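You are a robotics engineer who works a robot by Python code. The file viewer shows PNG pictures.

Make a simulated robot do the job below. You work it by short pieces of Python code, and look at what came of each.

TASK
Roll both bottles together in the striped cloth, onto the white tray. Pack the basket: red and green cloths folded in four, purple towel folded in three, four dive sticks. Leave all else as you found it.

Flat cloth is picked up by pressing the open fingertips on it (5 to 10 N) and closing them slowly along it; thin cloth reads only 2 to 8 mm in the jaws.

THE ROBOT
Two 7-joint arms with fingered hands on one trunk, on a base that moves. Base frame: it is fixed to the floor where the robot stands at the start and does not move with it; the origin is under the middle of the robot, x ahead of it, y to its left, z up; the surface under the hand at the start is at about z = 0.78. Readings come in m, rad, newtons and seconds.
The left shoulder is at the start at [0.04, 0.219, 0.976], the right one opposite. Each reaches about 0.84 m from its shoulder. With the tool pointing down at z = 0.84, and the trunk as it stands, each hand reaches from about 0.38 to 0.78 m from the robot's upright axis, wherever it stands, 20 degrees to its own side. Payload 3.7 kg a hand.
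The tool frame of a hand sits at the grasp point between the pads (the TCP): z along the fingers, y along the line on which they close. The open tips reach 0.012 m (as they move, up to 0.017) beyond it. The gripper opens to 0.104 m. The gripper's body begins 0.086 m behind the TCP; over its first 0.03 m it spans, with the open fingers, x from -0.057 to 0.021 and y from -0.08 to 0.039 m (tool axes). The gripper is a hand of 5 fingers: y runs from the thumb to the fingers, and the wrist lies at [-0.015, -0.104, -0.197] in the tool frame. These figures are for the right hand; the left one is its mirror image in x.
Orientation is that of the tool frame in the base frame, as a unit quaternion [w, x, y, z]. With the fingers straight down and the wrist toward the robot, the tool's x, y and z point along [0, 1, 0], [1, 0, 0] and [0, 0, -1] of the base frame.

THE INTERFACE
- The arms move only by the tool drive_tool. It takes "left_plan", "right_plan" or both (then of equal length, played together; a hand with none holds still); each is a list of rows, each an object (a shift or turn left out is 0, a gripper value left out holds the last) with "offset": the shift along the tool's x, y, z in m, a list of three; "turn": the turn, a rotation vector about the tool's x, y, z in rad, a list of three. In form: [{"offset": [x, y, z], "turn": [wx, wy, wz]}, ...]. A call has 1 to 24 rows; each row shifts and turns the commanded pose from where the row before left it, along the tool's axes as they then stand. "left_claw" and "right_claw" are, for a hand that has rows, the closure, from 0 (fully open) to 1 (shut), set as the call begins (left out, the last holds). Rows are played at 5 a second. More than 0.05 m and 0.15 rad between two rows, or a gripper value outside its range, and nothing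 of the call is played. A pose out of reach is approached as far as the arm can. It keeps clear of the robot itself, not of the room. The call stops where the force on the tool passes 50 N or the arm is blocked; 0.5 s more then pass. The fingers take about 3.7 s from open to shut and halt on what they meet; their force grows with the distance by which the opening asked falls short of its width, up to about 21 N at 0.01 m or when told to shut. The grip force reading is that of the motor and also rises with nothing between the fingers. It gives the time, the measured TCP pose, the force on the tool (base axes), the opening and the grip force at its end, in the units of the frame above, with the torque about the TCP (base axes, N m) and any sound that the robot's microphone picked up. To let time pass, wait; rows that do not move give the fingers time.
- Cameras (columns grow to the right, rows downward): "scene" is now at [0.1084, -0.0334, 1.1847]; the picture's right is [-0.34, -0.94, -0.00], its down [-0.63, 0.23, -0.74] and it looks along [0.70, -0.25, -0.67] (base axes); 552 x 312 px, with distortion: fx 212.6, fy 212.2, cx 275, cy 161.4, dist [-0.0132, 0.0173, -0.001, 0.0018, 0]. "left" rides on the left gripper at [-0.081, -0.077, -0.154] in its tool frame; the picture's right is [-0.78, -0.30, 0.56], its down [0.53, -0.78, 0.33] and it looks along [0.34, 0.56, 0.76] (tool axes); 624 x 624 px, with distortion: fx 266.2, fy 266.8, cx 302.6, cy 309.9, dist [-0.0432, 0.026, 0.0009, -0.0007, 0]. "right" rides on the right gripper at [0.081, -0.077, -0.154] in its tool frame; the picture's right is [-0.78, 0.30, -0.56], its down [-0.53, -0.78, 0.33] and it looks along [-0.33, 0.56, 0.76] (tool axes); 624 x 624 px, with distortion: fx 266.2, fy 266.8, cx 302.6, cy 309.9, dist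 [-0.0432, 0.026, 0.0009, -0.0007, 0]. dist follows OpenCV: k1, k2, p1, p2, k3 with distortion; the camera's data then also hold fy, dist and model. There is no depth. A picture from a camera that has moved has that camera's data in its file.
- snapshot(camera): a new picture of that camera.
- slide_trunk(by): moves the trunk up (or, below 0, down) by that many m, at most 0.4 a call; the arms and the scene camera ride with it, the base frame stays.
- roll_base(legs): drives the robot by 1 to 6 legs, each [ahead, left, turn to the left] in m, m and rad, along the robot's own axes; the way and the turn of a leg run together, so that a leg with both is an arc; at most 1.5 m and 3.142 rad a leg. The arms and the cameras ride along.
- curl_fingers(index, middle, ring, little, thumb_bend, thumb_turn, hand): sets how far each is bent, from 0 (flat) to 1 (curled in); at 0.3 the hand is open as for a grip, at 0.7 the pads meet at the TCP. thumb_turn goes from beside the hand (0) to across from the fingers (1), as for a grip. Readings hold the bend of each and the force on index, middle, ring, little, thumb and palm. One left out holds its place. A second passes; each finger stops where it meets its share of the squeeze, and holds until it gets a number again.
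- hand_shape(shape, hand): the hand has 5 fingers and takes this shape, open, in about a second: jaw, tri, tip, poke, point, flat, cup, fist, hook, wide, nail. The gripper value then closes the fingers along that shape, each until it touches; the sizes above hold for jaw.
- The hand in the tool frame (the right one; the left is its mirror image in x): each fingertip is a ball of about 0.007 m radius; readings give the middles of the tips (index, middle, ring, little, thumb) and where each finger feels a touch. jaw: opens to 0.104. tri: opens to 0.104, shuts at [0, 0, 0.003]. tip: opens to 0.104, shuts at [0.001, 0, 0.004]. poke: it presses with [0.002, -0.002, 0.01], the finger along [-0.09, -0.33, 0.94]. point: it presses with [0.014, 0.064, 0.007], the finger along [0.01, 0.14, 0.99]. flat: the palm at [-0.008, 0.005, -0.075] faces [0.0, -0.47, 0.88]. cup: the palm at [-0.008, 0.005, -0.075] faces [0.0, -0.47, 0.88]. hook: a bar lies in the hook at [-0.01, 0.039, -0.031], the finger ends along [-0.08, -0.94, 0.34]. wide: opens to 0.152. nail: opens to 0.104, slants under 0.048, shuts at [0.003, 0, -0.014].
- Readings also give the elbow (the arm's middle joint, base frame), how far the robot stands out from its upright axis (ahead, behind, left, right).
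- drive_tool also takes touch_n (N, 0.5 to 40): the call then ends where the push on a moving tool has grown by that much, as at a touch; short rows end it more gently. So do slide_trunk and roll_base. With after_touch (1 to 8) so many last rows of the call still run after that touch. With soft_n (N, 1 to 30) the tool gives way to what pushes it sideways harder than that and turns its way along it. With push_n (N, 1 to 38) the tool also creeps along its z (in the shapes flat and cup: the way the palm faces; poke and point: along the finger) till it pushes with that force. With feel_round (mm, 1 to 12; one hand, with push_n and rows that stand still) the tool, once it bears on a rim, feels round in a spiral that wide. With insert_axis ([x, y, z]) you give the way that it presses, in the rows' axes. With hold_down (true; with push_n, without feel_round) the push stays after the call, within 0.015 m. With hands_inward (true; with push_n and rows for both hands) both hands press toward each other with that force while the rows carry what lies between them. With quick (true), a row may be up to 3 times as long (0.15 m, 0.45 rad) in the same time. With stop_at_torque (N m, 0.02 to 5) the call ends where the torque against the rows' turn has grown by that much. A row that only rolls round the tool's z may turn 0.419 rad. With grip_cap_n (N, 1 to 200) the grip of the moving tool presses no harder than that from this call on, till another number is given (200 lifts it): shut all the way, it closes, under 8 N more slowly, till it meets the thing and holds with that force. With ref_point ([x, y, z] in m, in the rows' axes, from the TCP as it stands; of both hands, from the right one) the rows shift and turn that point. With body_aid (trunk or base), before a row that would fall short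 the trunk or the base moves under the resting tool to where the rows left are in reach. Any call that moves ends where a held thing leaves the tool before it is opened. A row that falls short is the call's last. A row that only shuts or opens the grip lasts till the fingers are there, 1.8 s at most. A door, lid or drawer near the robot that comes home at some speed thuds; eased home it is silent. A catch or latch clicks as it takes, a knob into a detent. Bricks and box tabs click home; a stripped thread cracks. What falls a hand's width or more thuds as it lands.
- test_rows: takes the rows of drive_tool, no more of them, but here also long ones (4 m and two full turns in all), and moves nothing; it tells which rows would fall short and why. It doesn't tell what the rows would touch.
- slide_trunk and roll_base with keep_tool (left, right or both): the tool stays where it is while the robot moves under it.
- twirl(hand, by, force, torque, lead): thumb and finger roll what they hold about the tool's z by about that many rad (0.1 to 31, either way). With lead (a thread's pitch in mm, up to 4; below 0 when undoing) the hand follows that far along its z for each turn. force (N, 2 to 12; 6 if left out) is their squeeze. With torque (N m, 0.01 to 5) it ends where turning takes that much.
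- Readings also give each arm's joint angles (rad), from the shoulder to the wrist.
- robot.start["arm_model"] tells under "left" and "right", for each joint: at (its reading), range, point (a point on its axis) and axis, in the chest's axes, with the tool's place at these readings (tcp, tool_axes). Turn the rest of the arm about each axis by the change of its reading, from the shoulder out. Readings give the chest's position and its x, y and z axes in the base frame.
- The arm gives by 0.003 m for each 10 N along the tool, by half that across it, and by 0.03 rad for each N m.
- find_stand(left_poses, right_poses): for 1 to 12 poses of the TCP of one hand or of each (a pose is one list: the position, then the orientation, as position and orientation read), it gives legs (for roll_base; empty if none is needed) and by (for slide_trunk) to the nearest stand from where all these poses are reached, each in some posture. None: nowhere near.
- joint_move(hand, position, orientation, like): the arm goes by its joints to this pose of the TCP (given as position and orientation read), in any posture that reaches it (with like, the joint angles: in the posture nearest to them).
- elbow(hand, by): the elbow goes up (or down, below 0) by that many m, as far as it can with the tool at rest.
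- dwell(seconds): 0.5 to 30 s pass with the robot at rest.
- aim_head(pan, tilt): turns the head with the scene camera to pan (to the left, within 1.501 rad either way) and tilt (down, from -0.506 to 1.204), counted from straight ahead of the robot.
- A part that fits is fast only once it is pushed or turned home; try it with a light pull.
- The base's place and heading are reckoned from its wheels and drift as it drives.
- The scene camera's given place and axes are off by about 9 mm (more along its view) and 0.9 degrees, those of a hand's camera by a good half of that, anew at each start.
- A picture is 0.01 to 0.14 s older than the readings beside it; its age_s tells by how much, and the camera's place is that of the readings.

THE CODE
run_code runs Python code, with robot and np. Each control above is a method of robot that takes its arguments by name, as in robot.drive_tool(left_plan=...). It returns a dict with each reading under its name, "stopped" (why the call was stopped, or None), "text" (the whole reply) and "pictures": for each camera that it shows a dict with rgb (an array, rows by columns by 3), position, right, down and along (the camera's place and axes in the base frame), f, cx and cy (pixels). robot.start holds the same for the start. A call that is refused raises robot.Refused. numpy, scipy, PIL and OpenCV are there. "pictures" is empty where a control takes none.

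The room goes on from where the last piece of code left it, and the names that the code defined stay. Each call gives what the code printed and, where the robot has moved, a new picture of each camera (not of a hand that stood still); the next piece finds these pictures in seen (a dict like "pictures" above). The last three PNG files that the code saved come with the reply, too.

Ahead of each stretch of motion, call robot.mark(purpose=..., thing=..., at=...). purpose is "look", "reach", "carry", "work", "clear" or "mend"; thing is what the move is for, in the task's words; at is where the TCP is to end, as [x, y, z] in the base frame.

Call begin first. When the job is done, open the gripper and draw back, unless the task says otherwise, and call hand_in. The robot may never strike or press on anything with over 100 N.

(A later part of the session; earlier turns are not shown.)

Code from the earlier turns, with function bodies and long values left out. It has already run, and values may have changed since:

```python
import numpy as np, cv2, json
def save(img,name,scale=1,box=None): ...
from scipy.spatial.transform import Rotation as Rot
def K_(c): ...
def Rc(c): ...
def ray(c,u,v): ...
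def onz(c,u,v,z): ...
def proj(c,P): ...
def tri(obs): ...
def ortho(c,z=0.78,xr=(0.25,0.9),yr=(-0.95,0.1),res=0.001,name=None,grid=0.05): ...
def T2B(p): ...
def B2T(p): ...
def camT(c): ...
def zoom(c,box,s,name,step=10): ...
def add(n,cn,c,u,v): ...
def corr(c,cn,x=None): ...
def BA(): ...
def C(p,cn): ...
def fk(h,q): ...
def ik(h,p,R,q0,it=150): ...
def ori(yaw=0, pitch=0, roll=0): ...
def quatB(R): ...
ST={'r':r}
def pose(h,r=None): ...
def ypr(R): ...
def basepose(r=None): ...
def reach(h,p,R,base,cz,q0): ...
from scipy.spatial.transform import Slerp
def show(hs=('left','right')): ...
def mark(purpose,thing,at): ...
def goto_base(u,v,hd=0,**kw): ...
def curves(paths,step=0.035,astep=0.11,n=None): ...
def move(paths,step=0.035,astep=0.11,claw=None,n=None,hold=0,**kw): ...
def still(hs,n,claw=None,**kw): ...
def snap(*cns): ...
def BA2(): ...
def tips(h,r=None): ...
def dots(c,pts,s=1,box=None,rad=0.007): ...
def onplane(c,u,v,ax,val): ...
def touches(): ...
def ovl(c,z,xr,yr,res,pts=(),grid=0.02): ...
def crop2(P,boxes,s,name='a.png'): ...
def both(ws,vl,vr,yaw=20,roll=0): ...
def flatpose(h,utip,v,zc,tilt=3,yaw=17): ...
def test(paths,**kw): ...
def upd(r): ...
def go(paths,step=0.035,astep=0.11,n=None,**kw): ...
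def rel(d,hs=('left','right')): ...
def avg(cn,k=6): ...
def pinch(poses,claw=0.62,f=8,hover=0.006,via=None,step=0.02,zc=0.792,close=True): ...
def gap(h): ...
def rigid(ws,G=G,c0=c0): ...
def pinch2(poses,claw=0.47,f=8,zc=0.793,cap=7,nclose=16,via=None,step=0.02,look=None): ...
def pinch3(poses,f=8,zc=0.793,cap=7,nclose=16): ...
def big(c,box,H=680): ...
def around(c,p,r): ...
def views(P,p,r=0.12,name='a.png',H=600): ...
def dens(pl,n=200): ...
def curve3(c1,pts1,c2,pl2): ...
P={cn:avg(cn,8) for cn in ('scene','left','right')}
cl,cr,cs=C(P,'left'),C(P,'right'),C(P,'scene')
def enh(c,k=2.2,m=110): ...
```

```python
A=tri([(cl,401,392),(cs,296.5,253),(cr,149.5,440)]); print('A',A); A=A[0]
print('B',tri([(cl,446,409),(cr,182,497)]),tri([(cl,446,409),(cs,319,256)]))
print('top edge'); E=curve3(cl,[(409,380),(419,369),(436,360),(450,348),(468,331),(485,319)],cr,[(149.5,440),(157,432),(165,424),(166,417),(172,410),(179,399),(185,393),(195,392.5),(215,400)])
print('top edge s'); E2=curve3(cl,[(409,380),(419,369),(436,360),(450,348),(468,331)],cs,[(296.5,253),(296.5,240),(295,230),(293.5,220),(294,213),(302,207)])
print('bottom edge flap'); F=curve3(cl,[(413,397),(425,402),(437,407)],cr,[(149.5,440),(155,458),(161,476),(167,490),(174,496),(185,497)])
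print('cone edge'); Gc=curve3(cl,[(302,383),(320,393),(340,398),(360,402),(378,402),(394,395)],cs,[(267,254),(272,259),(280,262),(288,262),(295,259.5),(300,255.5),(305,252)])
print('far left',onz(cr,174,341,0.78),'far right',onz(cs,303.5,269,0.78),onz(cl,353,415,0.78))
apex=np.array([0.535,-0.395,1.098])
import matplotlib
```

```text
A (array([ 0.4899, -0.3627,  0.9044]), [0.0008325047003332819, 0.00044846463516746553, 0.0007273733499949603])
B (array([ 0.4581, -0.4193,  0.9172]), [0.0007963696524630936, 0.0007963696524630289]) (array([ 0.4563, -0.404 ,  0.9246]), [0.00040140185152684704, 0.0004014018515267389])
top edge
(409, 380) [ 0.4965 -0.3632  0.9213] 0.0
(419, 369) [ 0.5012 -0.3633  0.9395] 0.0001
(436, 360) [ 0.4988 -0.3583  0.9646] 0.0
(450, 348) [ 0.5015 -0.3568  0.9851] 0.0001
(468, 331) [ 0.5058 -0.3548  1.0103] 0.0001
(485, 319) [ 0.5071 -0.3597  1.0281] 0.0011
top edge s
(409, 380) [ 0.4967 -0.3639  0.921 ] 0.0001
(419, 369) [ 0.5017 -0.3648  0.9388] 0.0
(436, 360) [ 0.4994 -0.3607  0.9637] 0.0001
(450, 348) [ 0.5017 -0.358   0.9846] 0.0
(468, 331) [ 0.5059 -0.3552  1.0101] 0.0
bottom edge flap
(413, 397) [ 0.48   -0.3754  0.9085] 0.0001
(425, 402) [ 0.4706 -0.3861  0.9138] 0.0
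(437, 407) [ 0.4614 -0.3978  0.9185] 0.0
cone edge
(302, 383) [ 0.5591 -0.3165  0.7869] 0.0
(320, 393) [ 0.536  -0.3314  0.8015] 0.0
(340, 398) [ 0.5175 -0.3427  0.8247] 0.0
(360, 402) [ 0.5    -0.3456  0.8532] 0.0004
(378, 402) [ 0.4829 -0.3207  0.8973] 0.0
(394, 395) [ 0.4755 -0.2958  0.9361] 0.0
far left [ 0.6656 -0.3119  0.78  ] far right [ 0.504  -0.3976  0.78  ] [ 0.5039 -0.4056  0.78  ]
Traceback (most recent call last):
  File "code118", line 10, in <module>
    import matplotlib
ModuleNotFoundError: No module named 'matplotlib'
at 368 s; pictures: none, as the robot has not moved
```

```python
mark('work','purple towel',[0.495,-0.265,1.095])
go({'right':[([0.515,-0.335,1.10],ori(8,6,0)),([0.495,-0.265,1.095],ori(10,0,0))],
    'left':[([0.495,-0.135,0.948],ori(-8,0,-70)),([0.49,-0.095,0.945],ori(-15,0,-70))]},step=0.016,hold=1)
show(); print(gap('right'))
P={cn:avg(cn,8) for cn in ('scene','left','right')}
views(P,np.array([0.50,-0.26,0.94]),0.17,H=620)
```

```text
left [ 0.4902 -0.0953  0.9455] [-14.8   0.2 -70. ] F [-0.  -0.3 -0.2] w 0.0405 g 0.1 ff [0.0, 0.0, 0.0, 0.1, 0.1, 0.1] q [1.384, 1.194, -2.014, 2.091, 0.597, 0.248, 1.868] el [0.29 0.32 1.14]
right [ 0.4948 -0.2642  1.0954] [9.7 0.2 0.1] F [-0.4 -0.1 -0.6] w 0.0 g 12.4 ff [0.0, 0.0, 0.0, 0.1, 0.0, 0.1] q [1.944, 0.688, -1.484, 2.313, 1.356, -1.545, 1.475] el [ 0.4  -0.59  1.27]
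base [ 0.1172 -0.1851  0.0003] chest z 1.1768 t 370.6 out [0.45, 0.33, 0.58, 0.47]
0.0152
at 371 s; pictures: scene, right, left, a.png
```

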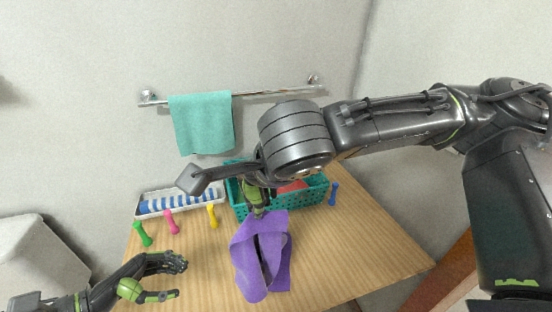

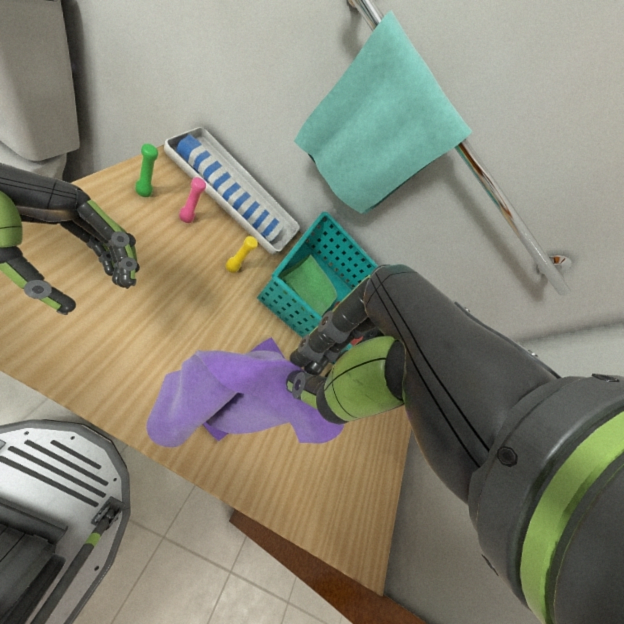

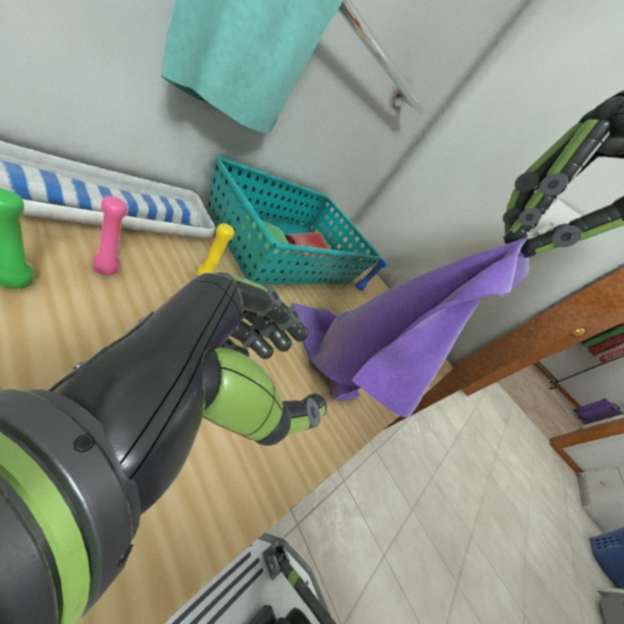

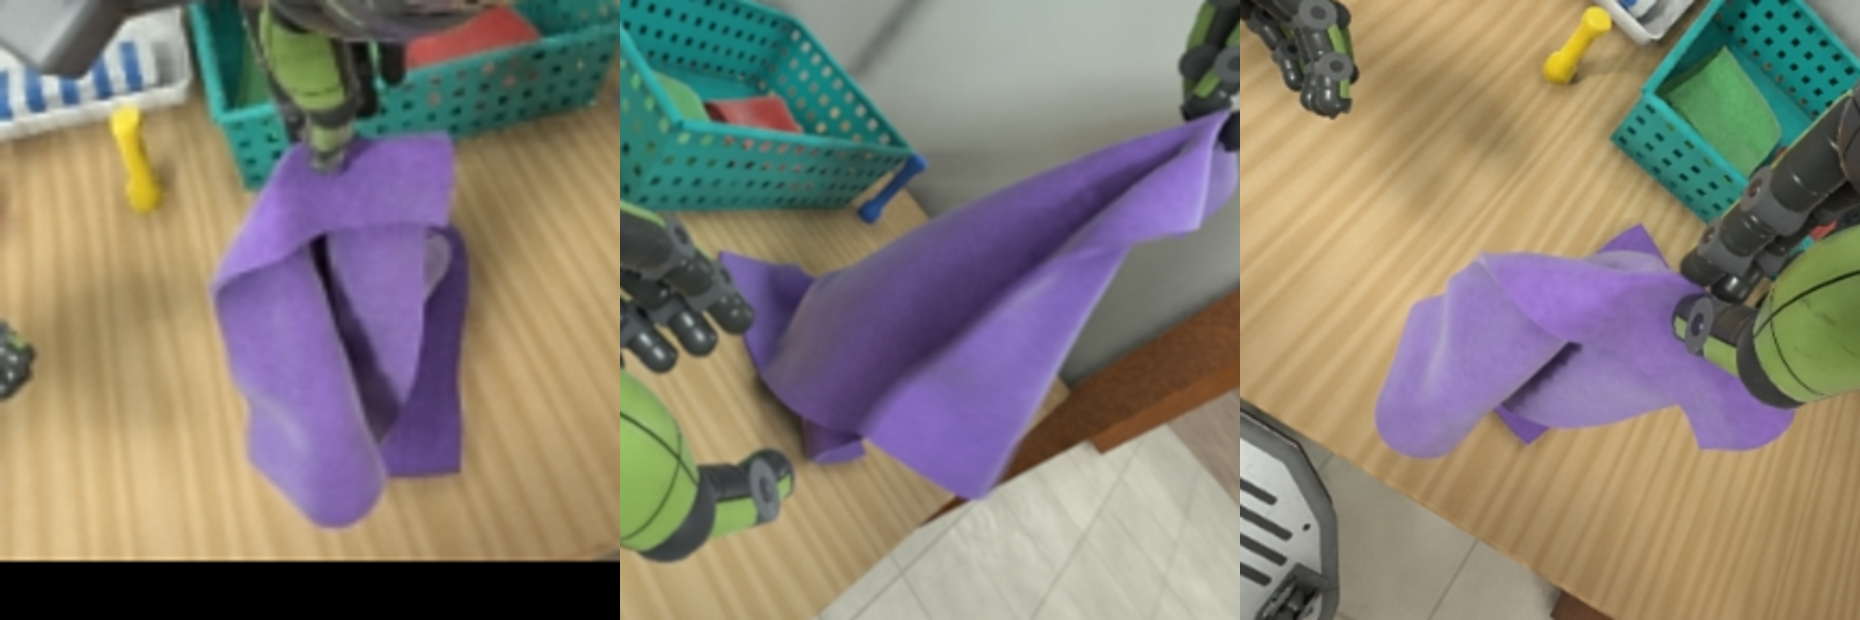

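```python
cl,cr,cs=C(P,'left'),C(P,'right'),C(P,'scene')
zoom(enh(cs),(220,205,300,312),9,'a.png',step=5); zoom(enh(cl),(290,230,540,430),5,'b.png'); zoom(enh(cr,2.2,140),(135,330,335,460),6,'c.png')
```

```text
at 371 s; pictures: a.png, b.png, c.png
```

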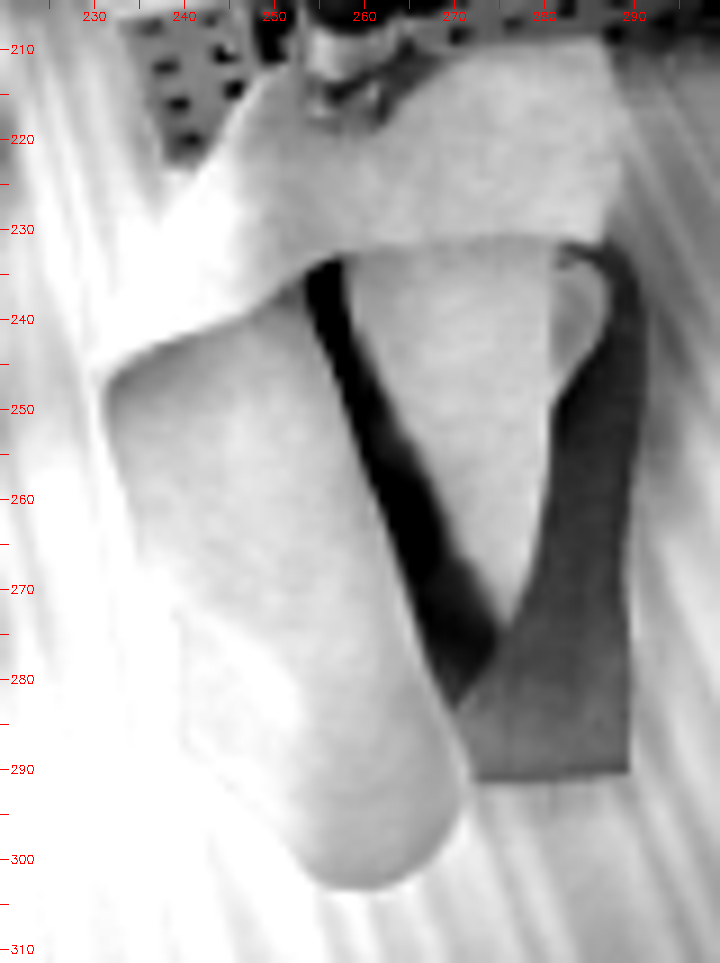

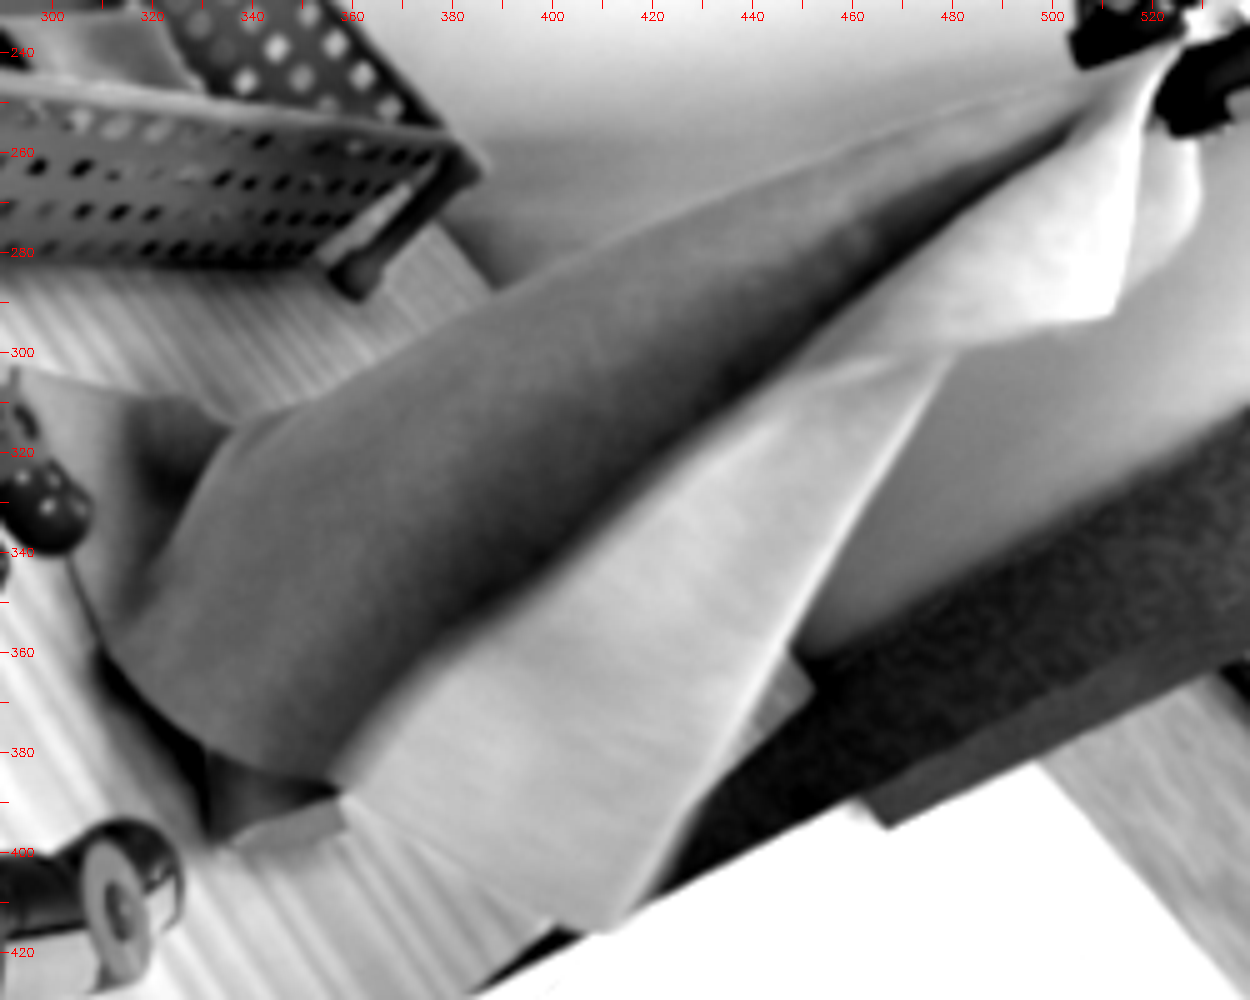

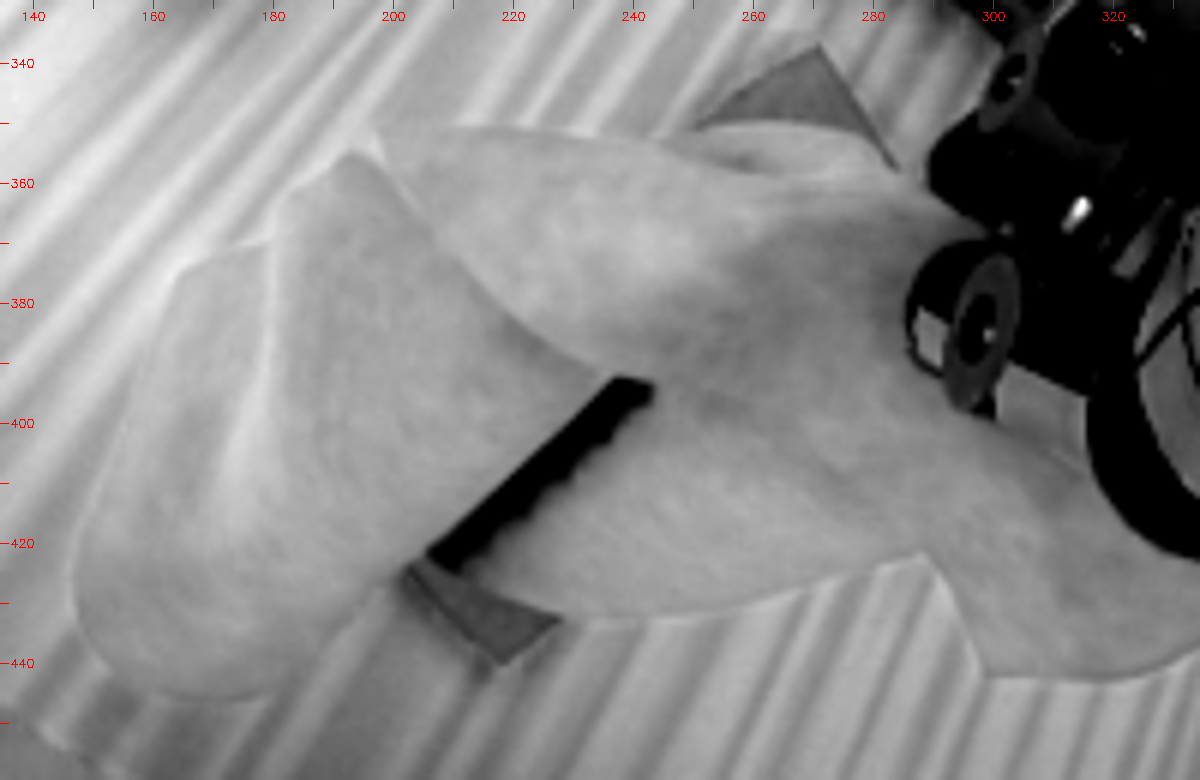

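```python
A=tri([(cl,357.5,388),(cs,240,288),(cr,164,375)]); print('A',A); A=A[0]
print('B',tri([(cl,410,416),(cr,158,443)]),tri([(cl,410,416),(cs,258,303)]))
print('top edge'); E=curve3(cl,[(366,374),(379,359),(398,346),(415,330),(435,313)],cr,[(164,375),(171,371),(179,369),(181,363),(188,358),(194,354),(200,358),(210,372)])
print('bottom edge flap'); F=curve3(cl,[(372,397),(386,406),(398,413)],cr,[(164,375),(158,390),(152,408),(147,424),(149,436),(158,443),(172,446)])
print('cone edge'); Gc=[onz(cl,312,362,0.785),onz(cl,325,375,0.80)]; print(Gc)
print('far left',onz(cr,271,337,0.78),'far right',onz(cs,289.5,290.5,0.78),onz(cr,218,440,0.78))
qL=ST['r']['left_joint angles']; print(qL)
```

```text
A (array([ 0.4641, -0.2081,  0.8901]), [0.0021857757509641078, 0.008232503983003054, 0.00948521169542982])
B (array([ 0.4106, -0.2432,  0.9068]), [0.00020598339368765433, 0.00020598339368762744]) (array([ 0.4104, -0.2441,  0.9064]), [0.00019412182924411894, 0.00019412182924394207])
top edge
(366, 374) [ 0.4694 -0.2024  0.916 ] 0.0
(379, 359) [ 0.4744 -0.2073  0.9362] 0.0001
(398, 346) [ 0.4737 -0.206   0.9625] 0.0
(415, 330) [ 0.4764 -0.2062  0.9856] 0.0001
(435, 313) [ 0.4781 -0.2134  1.007 ] 0.0006
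bottom edge flap
(372, 397) [ 0.4473 -0.2097  0.9014] 0.0
(386, 406) [ 0.4325 -0.2157  0.9061] 0.0
(398, 413) [ 0.4208 -0.2207  0.9106] 0.0
cone edge
[array([ 0.5411, -0.2814,  0.785 ]), array([ 0.5102, -0.2761,  0.8   ])]
far left [ 0.6674 -0.3131  0.78  ] far right [ 0.4617 -0.3374  0.78  ] [ 0.4601 -0.3348  0.78  ]
[1.384, 1.194, -2.014, 2.091, 0.597, 0.248, 1.868]
at 371 s; pictures: none, as the robot has not moved
```

```python
RA=ori(-55,0,-88)
mark('reach','purple towel',[0.443,-0.215,0.934])
go({'left':[([0.51,-0.15,0.938],ori(-40,0,-80)),([0.505,-0.193,0.934],RA)]},step=0.018,astep=0.11)
show(); 
P={cn:avg(cn,5) for cn in ('scene','left','right')}
cl,cr,cs=C(P,'left'),C(P,'right'),C(P,'scene')
views(P,np.array([0.47,-0.21,0.94]),0.10,H=620)
print(tips('left'))
```

```text
left [ 0.5051 -0.1922  0.9335] [-55.3  -0.4 -87.7] F [-0.1 -0.1  0.2] w 0.0405 g 0.1 ff [0.1, 0.1, 0.1, 0.0, 0.1, 0.0] q [1.407, 0.459, -2.194, 1.272, 0.389, 1.159, 2.353] el [0.44 0.16 1.12]
right [ 0.4952 -0.265   1.0949] [9.7 0.2 0.2] F [-0.1 -0.6 -0.9] w 0.0 g 12.1 ff [0.0, 0.1, 0.0, 0.0, 0.0, 0.0] q [1.944, 0.688, -1.484, 2.314, 1.356, -1.545, 1.477] el [ 0.4  -0.59  1.27]
base [ 0.1172 -0.1851  0.0003] chest z 1.1768 t 373.6 out [0.55, 0.33, 0.42, 0.47]
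[[ 0.5171 -0.2166  0.939 ]
 [ 0.5177 -0.2168  0.922 ]
 [ 0.5216 -0.2146  0.9053]
 [ 0.5331 -0.2086  0.8919]
 [ 0.4867 -0.1704  0.9336]]
at 374 s; pictures: scene, left, a.png
```

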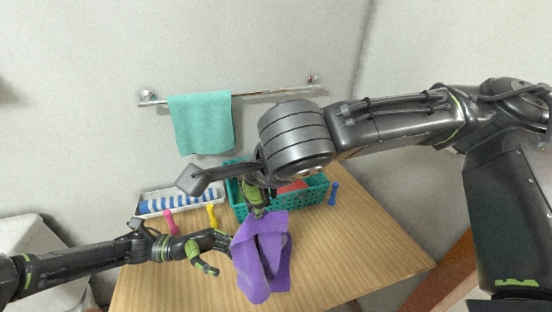

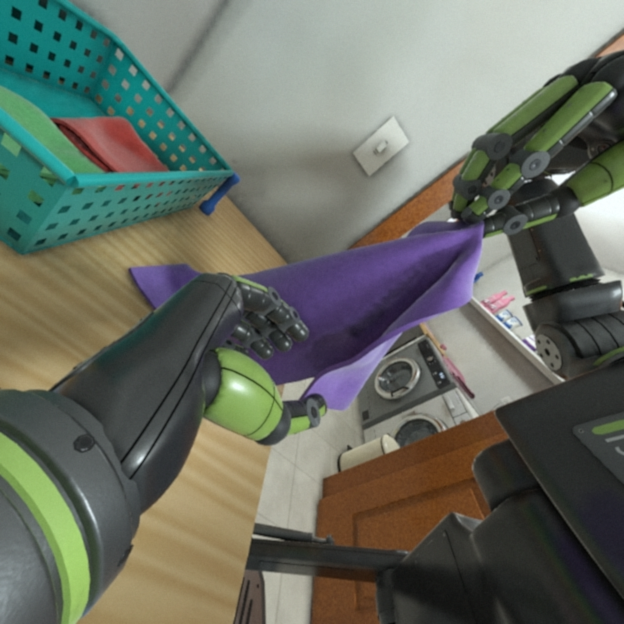

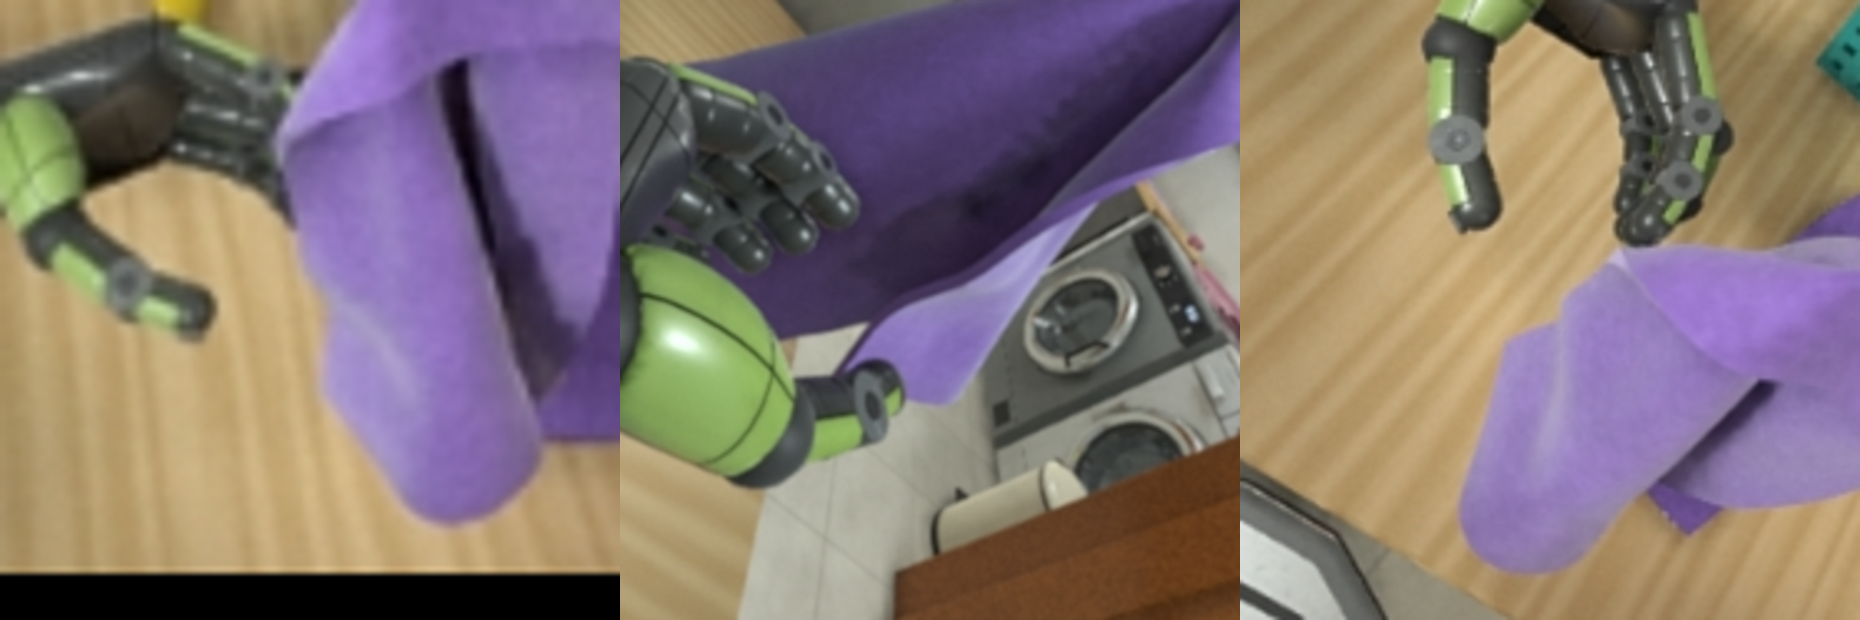

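```python
go({'left':[[0.445,-0.214,0.933]]},step=0.012)
show(['left'])
P={cn:avg(cn,4) for cn in ('scene','left','right')}
views(P,np.array([0.45,-0.215,0.935]),0.09,H=620)
```

```text
left [ 0.444  -0.2138  0.9338] [-55.3  -0.4 -87.8] F [-0.3  0.3 -0.4] w 0.0405 g 0.1 ff [0.0, 0.0, 0.0, 0.0, 0.0, 0.1] q [1.405, 0.522, -2.192, 1.548, 0.401, 0.953, 2.25] el [0.43 0.18 1.12]
base [ 0.1172 -0.1851  0.0003] chest z 1.1777 t 377.1 out [0.49, 0.33, 0.44, 0.47]
at 377 s; pictures: scene, left, a.png
```

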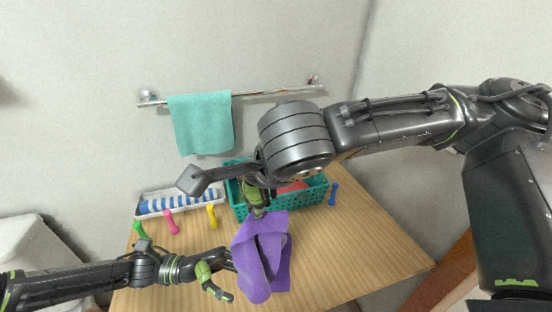

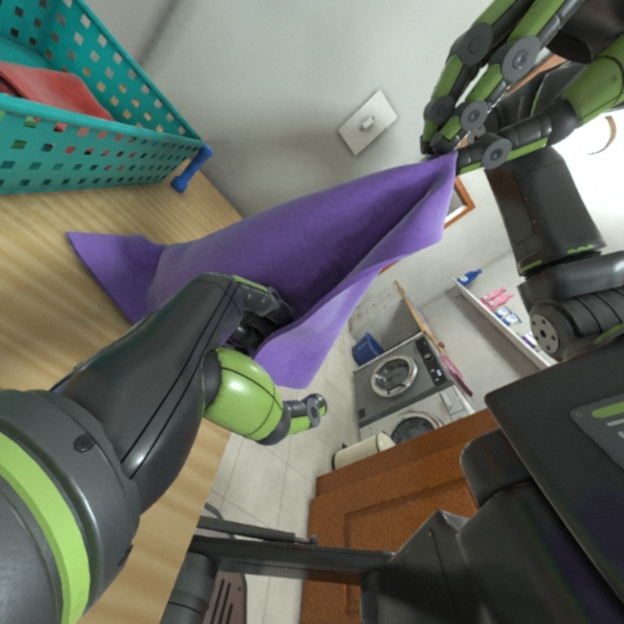

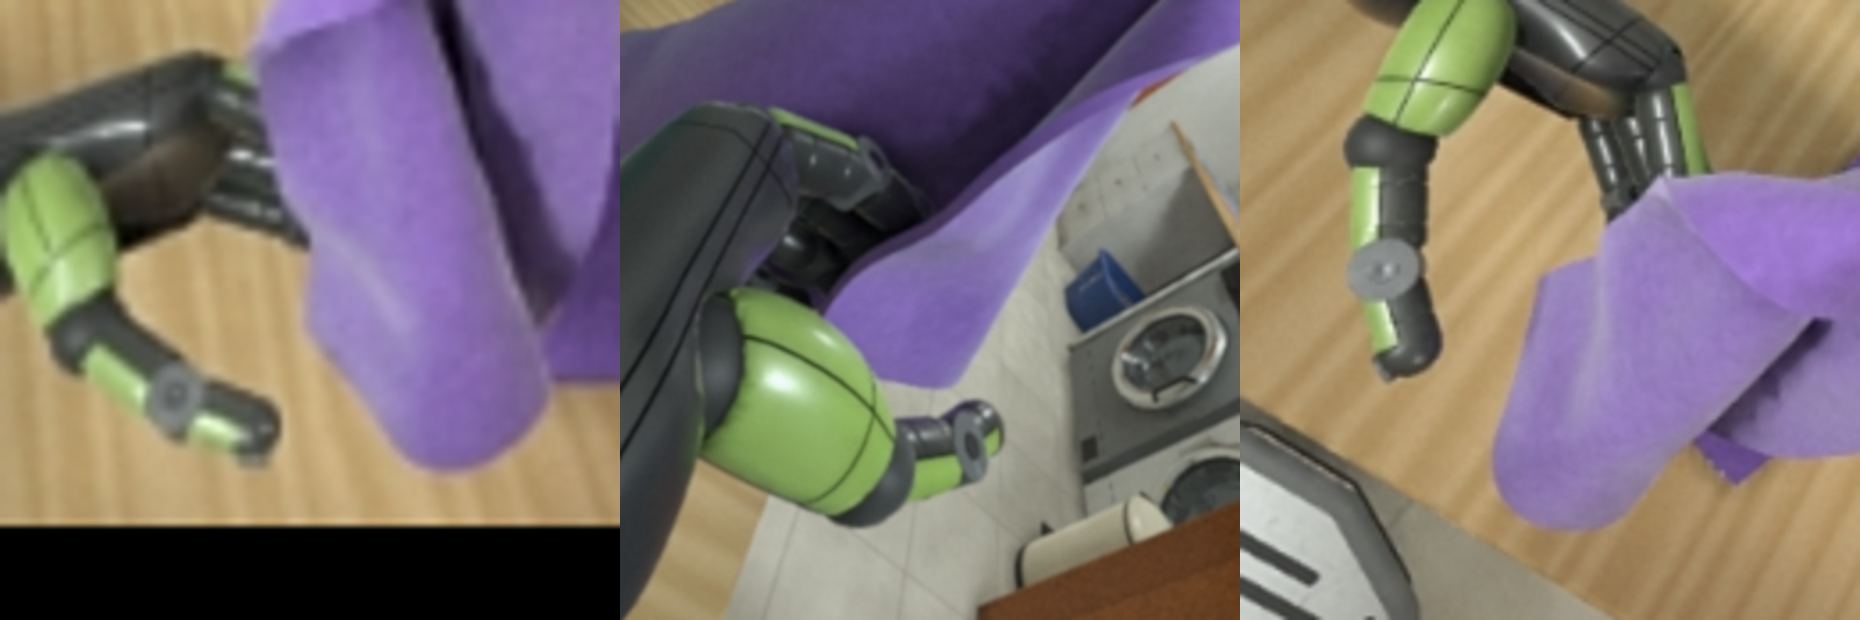

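```python
mark('work','purple towel',[0.53,-0.165,1.195])
still(['left'],10,claw=1,grip_cap_n=12)
print(gap('left'),ST['r']['left_grip_force'],ST['r']['left_width'])
P1=snap('left','right')
views(P1,np.array([0.45,-0.215,0.935]),0.08,name='b.png',H=500)
pl,Rl=pose('left'); pr,Rr=pose('right')
d0=pl-pr; d1=np.array([0,0.168,0.025]); pr1=np.array([0.53,-0.335,1.17])
ts=[0.2,0.4,0.6,0.8,1.0]
SL=Slerp([0,1],Rot.from_matrix([Rl,ori(-16,18,0)])); SR=Slerp([0,1],Rot.from_matrix([Rr,ori(16,18,0)]))
def sl(a,b,t):
    la,lb=np.linalg.norm(a),np.linalg.norm(b); w=np.arccos(a@b/la/lb); d=(np.sin((1-t)*w)*a/la+np.sin(t*w)*b/lb)/np.sin(w); return d*((1-t)*la+t*lb-0.006*np.sin(np.pi*t))
pa={'right':[(pr+(pr1-pr)*t,SR(t).as_matrix()) for t in ts],'left':[(pr+(pr1-pr)*t+sl(d0,d1,t),SL(t).as_matrix()) for t in ts]}
print(test(pa,step=0.022,astep=0.1))
```

```text
0.0137 11.8 0.0
TEST: left hand would fall short: row 11, 12, 13, 14, 15, 16, 17, 18, 19 (row 11: joint 3, 7 at its end (1 is at the shoulder); short by 0.005 m and 0.035 rad; another posture of the arm reaches the last pose; with body_aid the robot looks for a place from which the rows are in reach)
False
at 381 s; pictures: scene, left, b.png
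```

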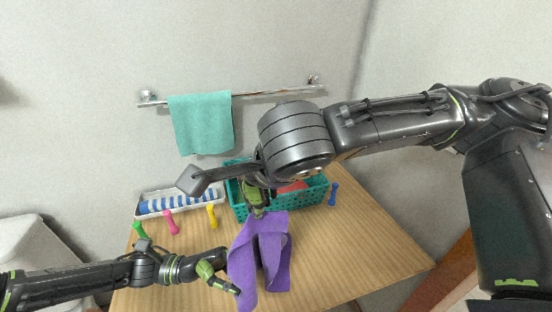

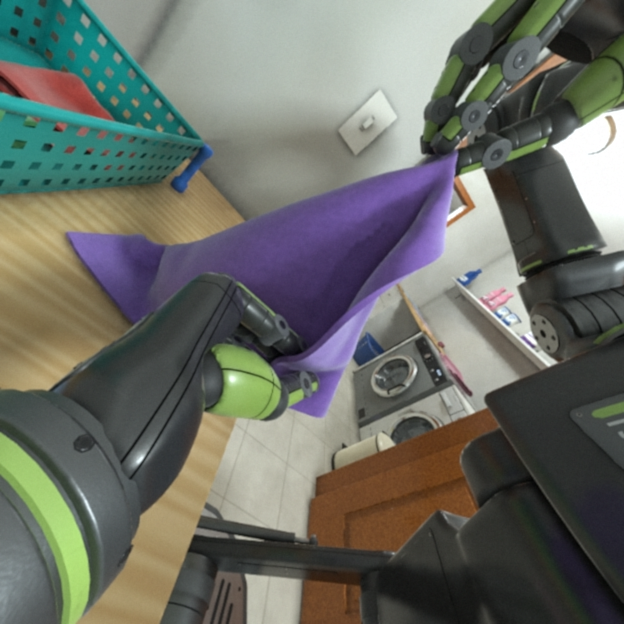

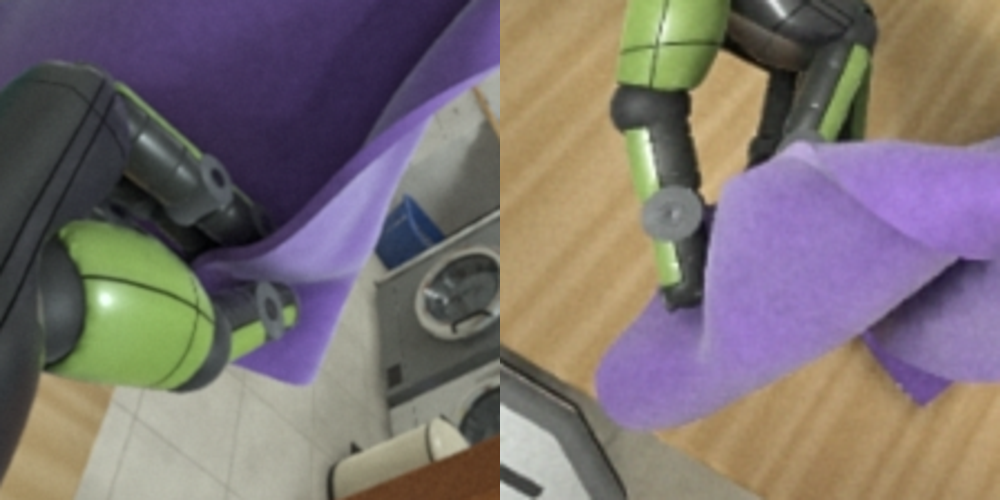

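```python
def mkpath(oris,ts=(0.12,0.3,0.5,0.75,1.0),pr1=pr1,d1=d1):
    return {'right':[(pr+(pr1-pr)*t,SR(t).as_matrix()) for t in ts],'left':[(pr+(pr1-pr)*t+sl(d0,d1,t),ori(*o)) for t,o in zip(ts,oris)]}
cands=[[(-30,0,-80),(-8,0,-68),(-5,5,-45),(-10,12,-20),(-16,18,0)],
       [(-25,0,-82),(0,0,-72),(5,5,-48),(-6,12,-20),(-16,18,0)],
       [(-35,0,-72),(-18,0,-52),(-14,5,-32),(-14,12,-12),(-16,18,0)],
       [(-20,0,-85),(10,0,-75),(10,5,-48),(-3,12,-20),(-16,18,0)]]
for c in cands: print(c,test(mkpath(c),step=0.022,astep=0.11))
```

```text
TEST: left hand would fall short: row 13 (row 13: joint 4 at its end (1 is at the shoulder); short by 0.016 m and 0.105 rad; another posture of the arm reaches the last pose; with body_aid the robot looks for a place from which the rows are in reach)
[(-30, 0, -80), (-8, 0, -68), (-5, 5, -45), (-10, 12, -20), (-16, 18, 0)] False
TEST: left hand would fall short: row 12, 13, 14, 15 (row 12: joint 4 at its end (1 is at the shoulder); short by 0.014 m and 0.105 rad; another posture of the arm reaches the last pose; with body_aid the robot looks for a place from which the rows are in reach)
[(-25, 0, -82), (0, 0, -72), (5, 5, -48), (-6, 12, -20), (-16, 18, 0)] False
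[(-35, 0, -72), (-18, 0, -52), (-14, 5, -32), (-14, 12, -12), (-16, 18, 0)] True
TEST: left hand would fall short: row 12, 13, 14, 15, 16, 17, 18, 19, 20, 21, 22, 23 (row 12: joint 4 at its end (1 is at the shoulder); short by 0.007 m and 0.052 rad; another posture of the arm reaches the last pose; with body_aid the robot looks for a place from which the rows are in reach)
[(-20, 0, -85), (10, 0, -75), (10, 5, -48), (-3, 12, -20), (-16, 18, 0)] False
at 381 s; pictures: scene
```

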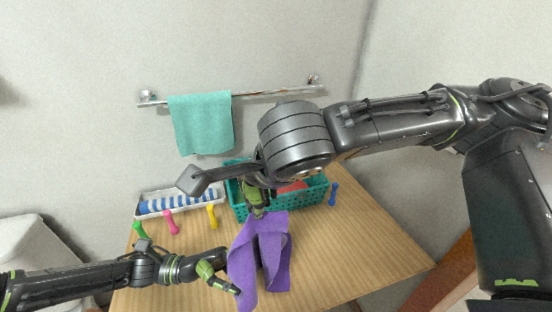

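```python
go(mkpath(cands[2]),step=0.022,astep=0.11,hold=2)
show(); print(gap('left'),gap('right'))
P={cn:avg(cn,4) for cn in ('scene','left','right')}
save(P['scene']['rgb'],'a.png',2.4)
```

```text
left [ 0.5298 -0.1655  1.1948] [-15.7  18.1  -0.3] F [ 0.2  0.4 -0.5] w 0.0 g 12.3 ff [0.0, 0.0, 0.0, 0.0, 0.1, 0.1] q [2.621, 0.501, -1.977, 2.199, 1.398, -1.004, 1.562] el [0.31 0.17 1.42]
right [ 0.5303 -0.3335  1.1706] [16.1 18.   0. ] F [ 0.1  0.  -0.4] w 0.0 g 11.5 ff [0.1, 0.0, 0.1, 0.1, 0.0, 0.1] q [1.972, 1.04, -1.358, 2.368, 1.262, -1.361, 1.126] el [ 0.32 -0.67  1.25]
base [ 0.1172 -0.1851  0.0003] chest z 1.1773 t 386.5 out [0.45, 0.33, 0.42, 0.55]
0.0146 0.0155
at 387 s; pictures: scene, right, left, a.png
```

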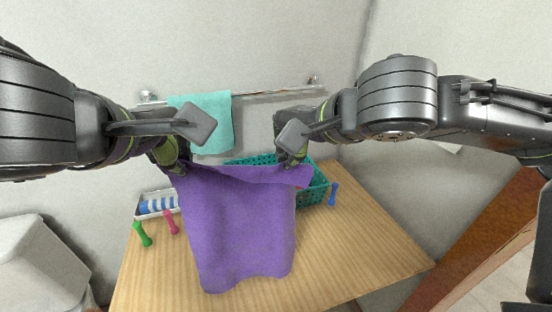

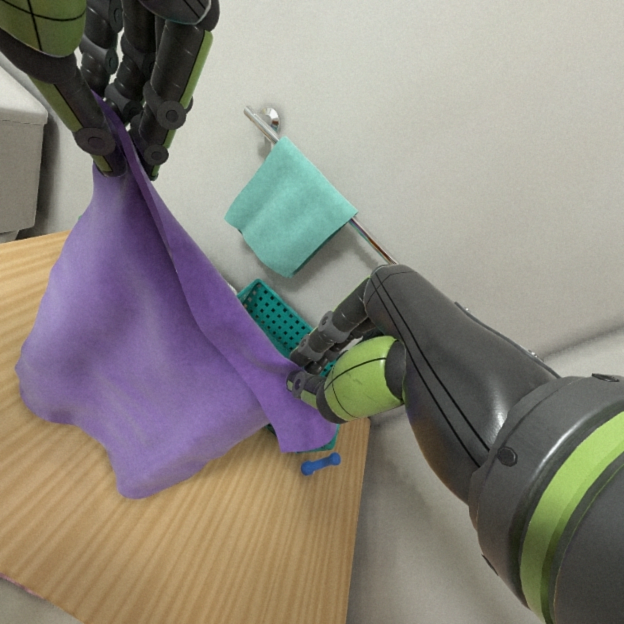

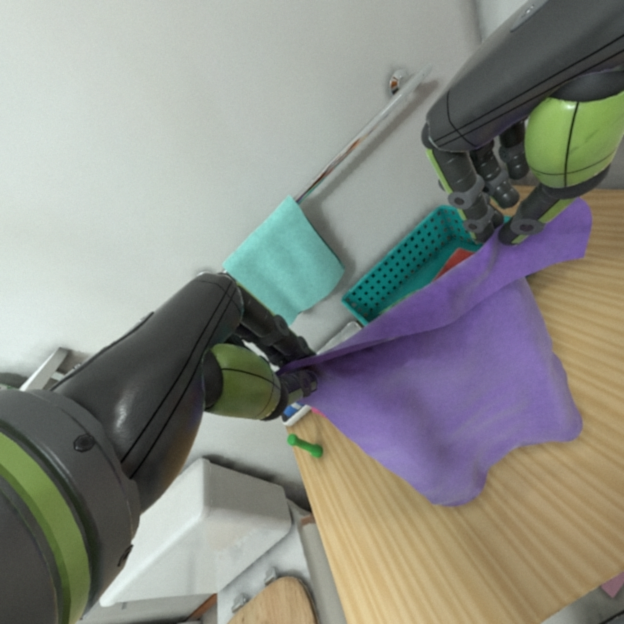

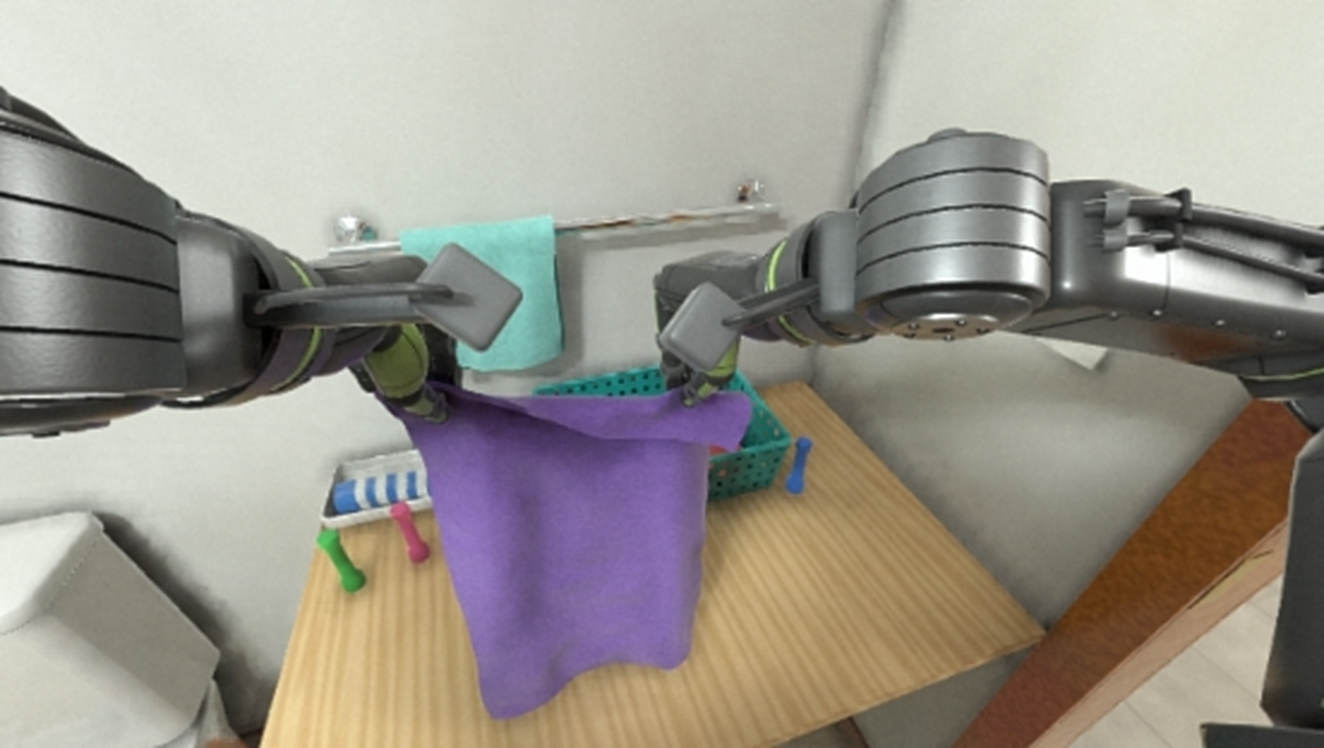

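```python
P={cn:avg(cn,6) for cn in ('scene','left','right')}
cl,cr,cs=C(P,'left'),C(P,'right'),C(P,'scene')
zoom(enh(cs,2,100),(150,150,325,305),6,'a.png',step=10); zoom(enh(cl,2,120),(270,180,610,520),3,'b.png'); zoom(enh(cr,2,130),(0,80,350,510),3,'c.png')
sb=[(203,290),(210,293.5),(220,293),(230,288),(240,280),(255,276),(268,277),(280,278.5),(288,274)]
Bt=curve3(cr,[(24,400),(40,418),(70,422),(100,443),(115,478),(135,497),(160,490)],cs,sb)
Bt2=curve3(cl,[(435,502),(455,504),(478,495),(492,465),(520,445),(560,441),(580,430)],cs,sb)
print('held corner',tri([(cl,583,257),(cs,307,188),(cr,281,451)]))
```

```text
(24, 400) [ 0.4999 -0.1452  0.8133] 0.0002
(40, 418) [ 0.4932 -0.1786  0.8233] 0.0001
(70, 422) [ 0.5172 -0.1993  0.7869] 0.0
(100, 443) [ 0.5155 -0.2518  0.8026] 0.0
(115, 478) [ 0.495  -0.3013  0.8073] 0.0002
(135, 497) [ 0.4944 -0.3398  0.7983] 0.0001
(160, 490) [ 0.5512 -0.3765  0.6715] 0.005
(435, 502) [ 0.5248 -0.1166  0.7943] 0.0021
(455, 504) [ 0.5083 -0.1387  0.7974] 0.0001
(478, 495) [ 0.498  -0.1755  0.812 ] 0.0001
(492, 465) [ 0.5171 -0.2191  0.8019] 0.0001
(520, 445) [ 0.5217 -0.2714  0.7789] 0.0
(560, 441) [ 0.4954 -0.3096  0.7995] 0.0002
(580, 430) [ 0.4925 -0.3377  0.8019] 0.0001
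held corner (array([ 0.5104, -0.38  ,  1.0983]), [0.0012949267689829505, 0.002025627279878025, 0.0015322336472387058])
at 391 s; pictures: a.png, b.png, c.png
```

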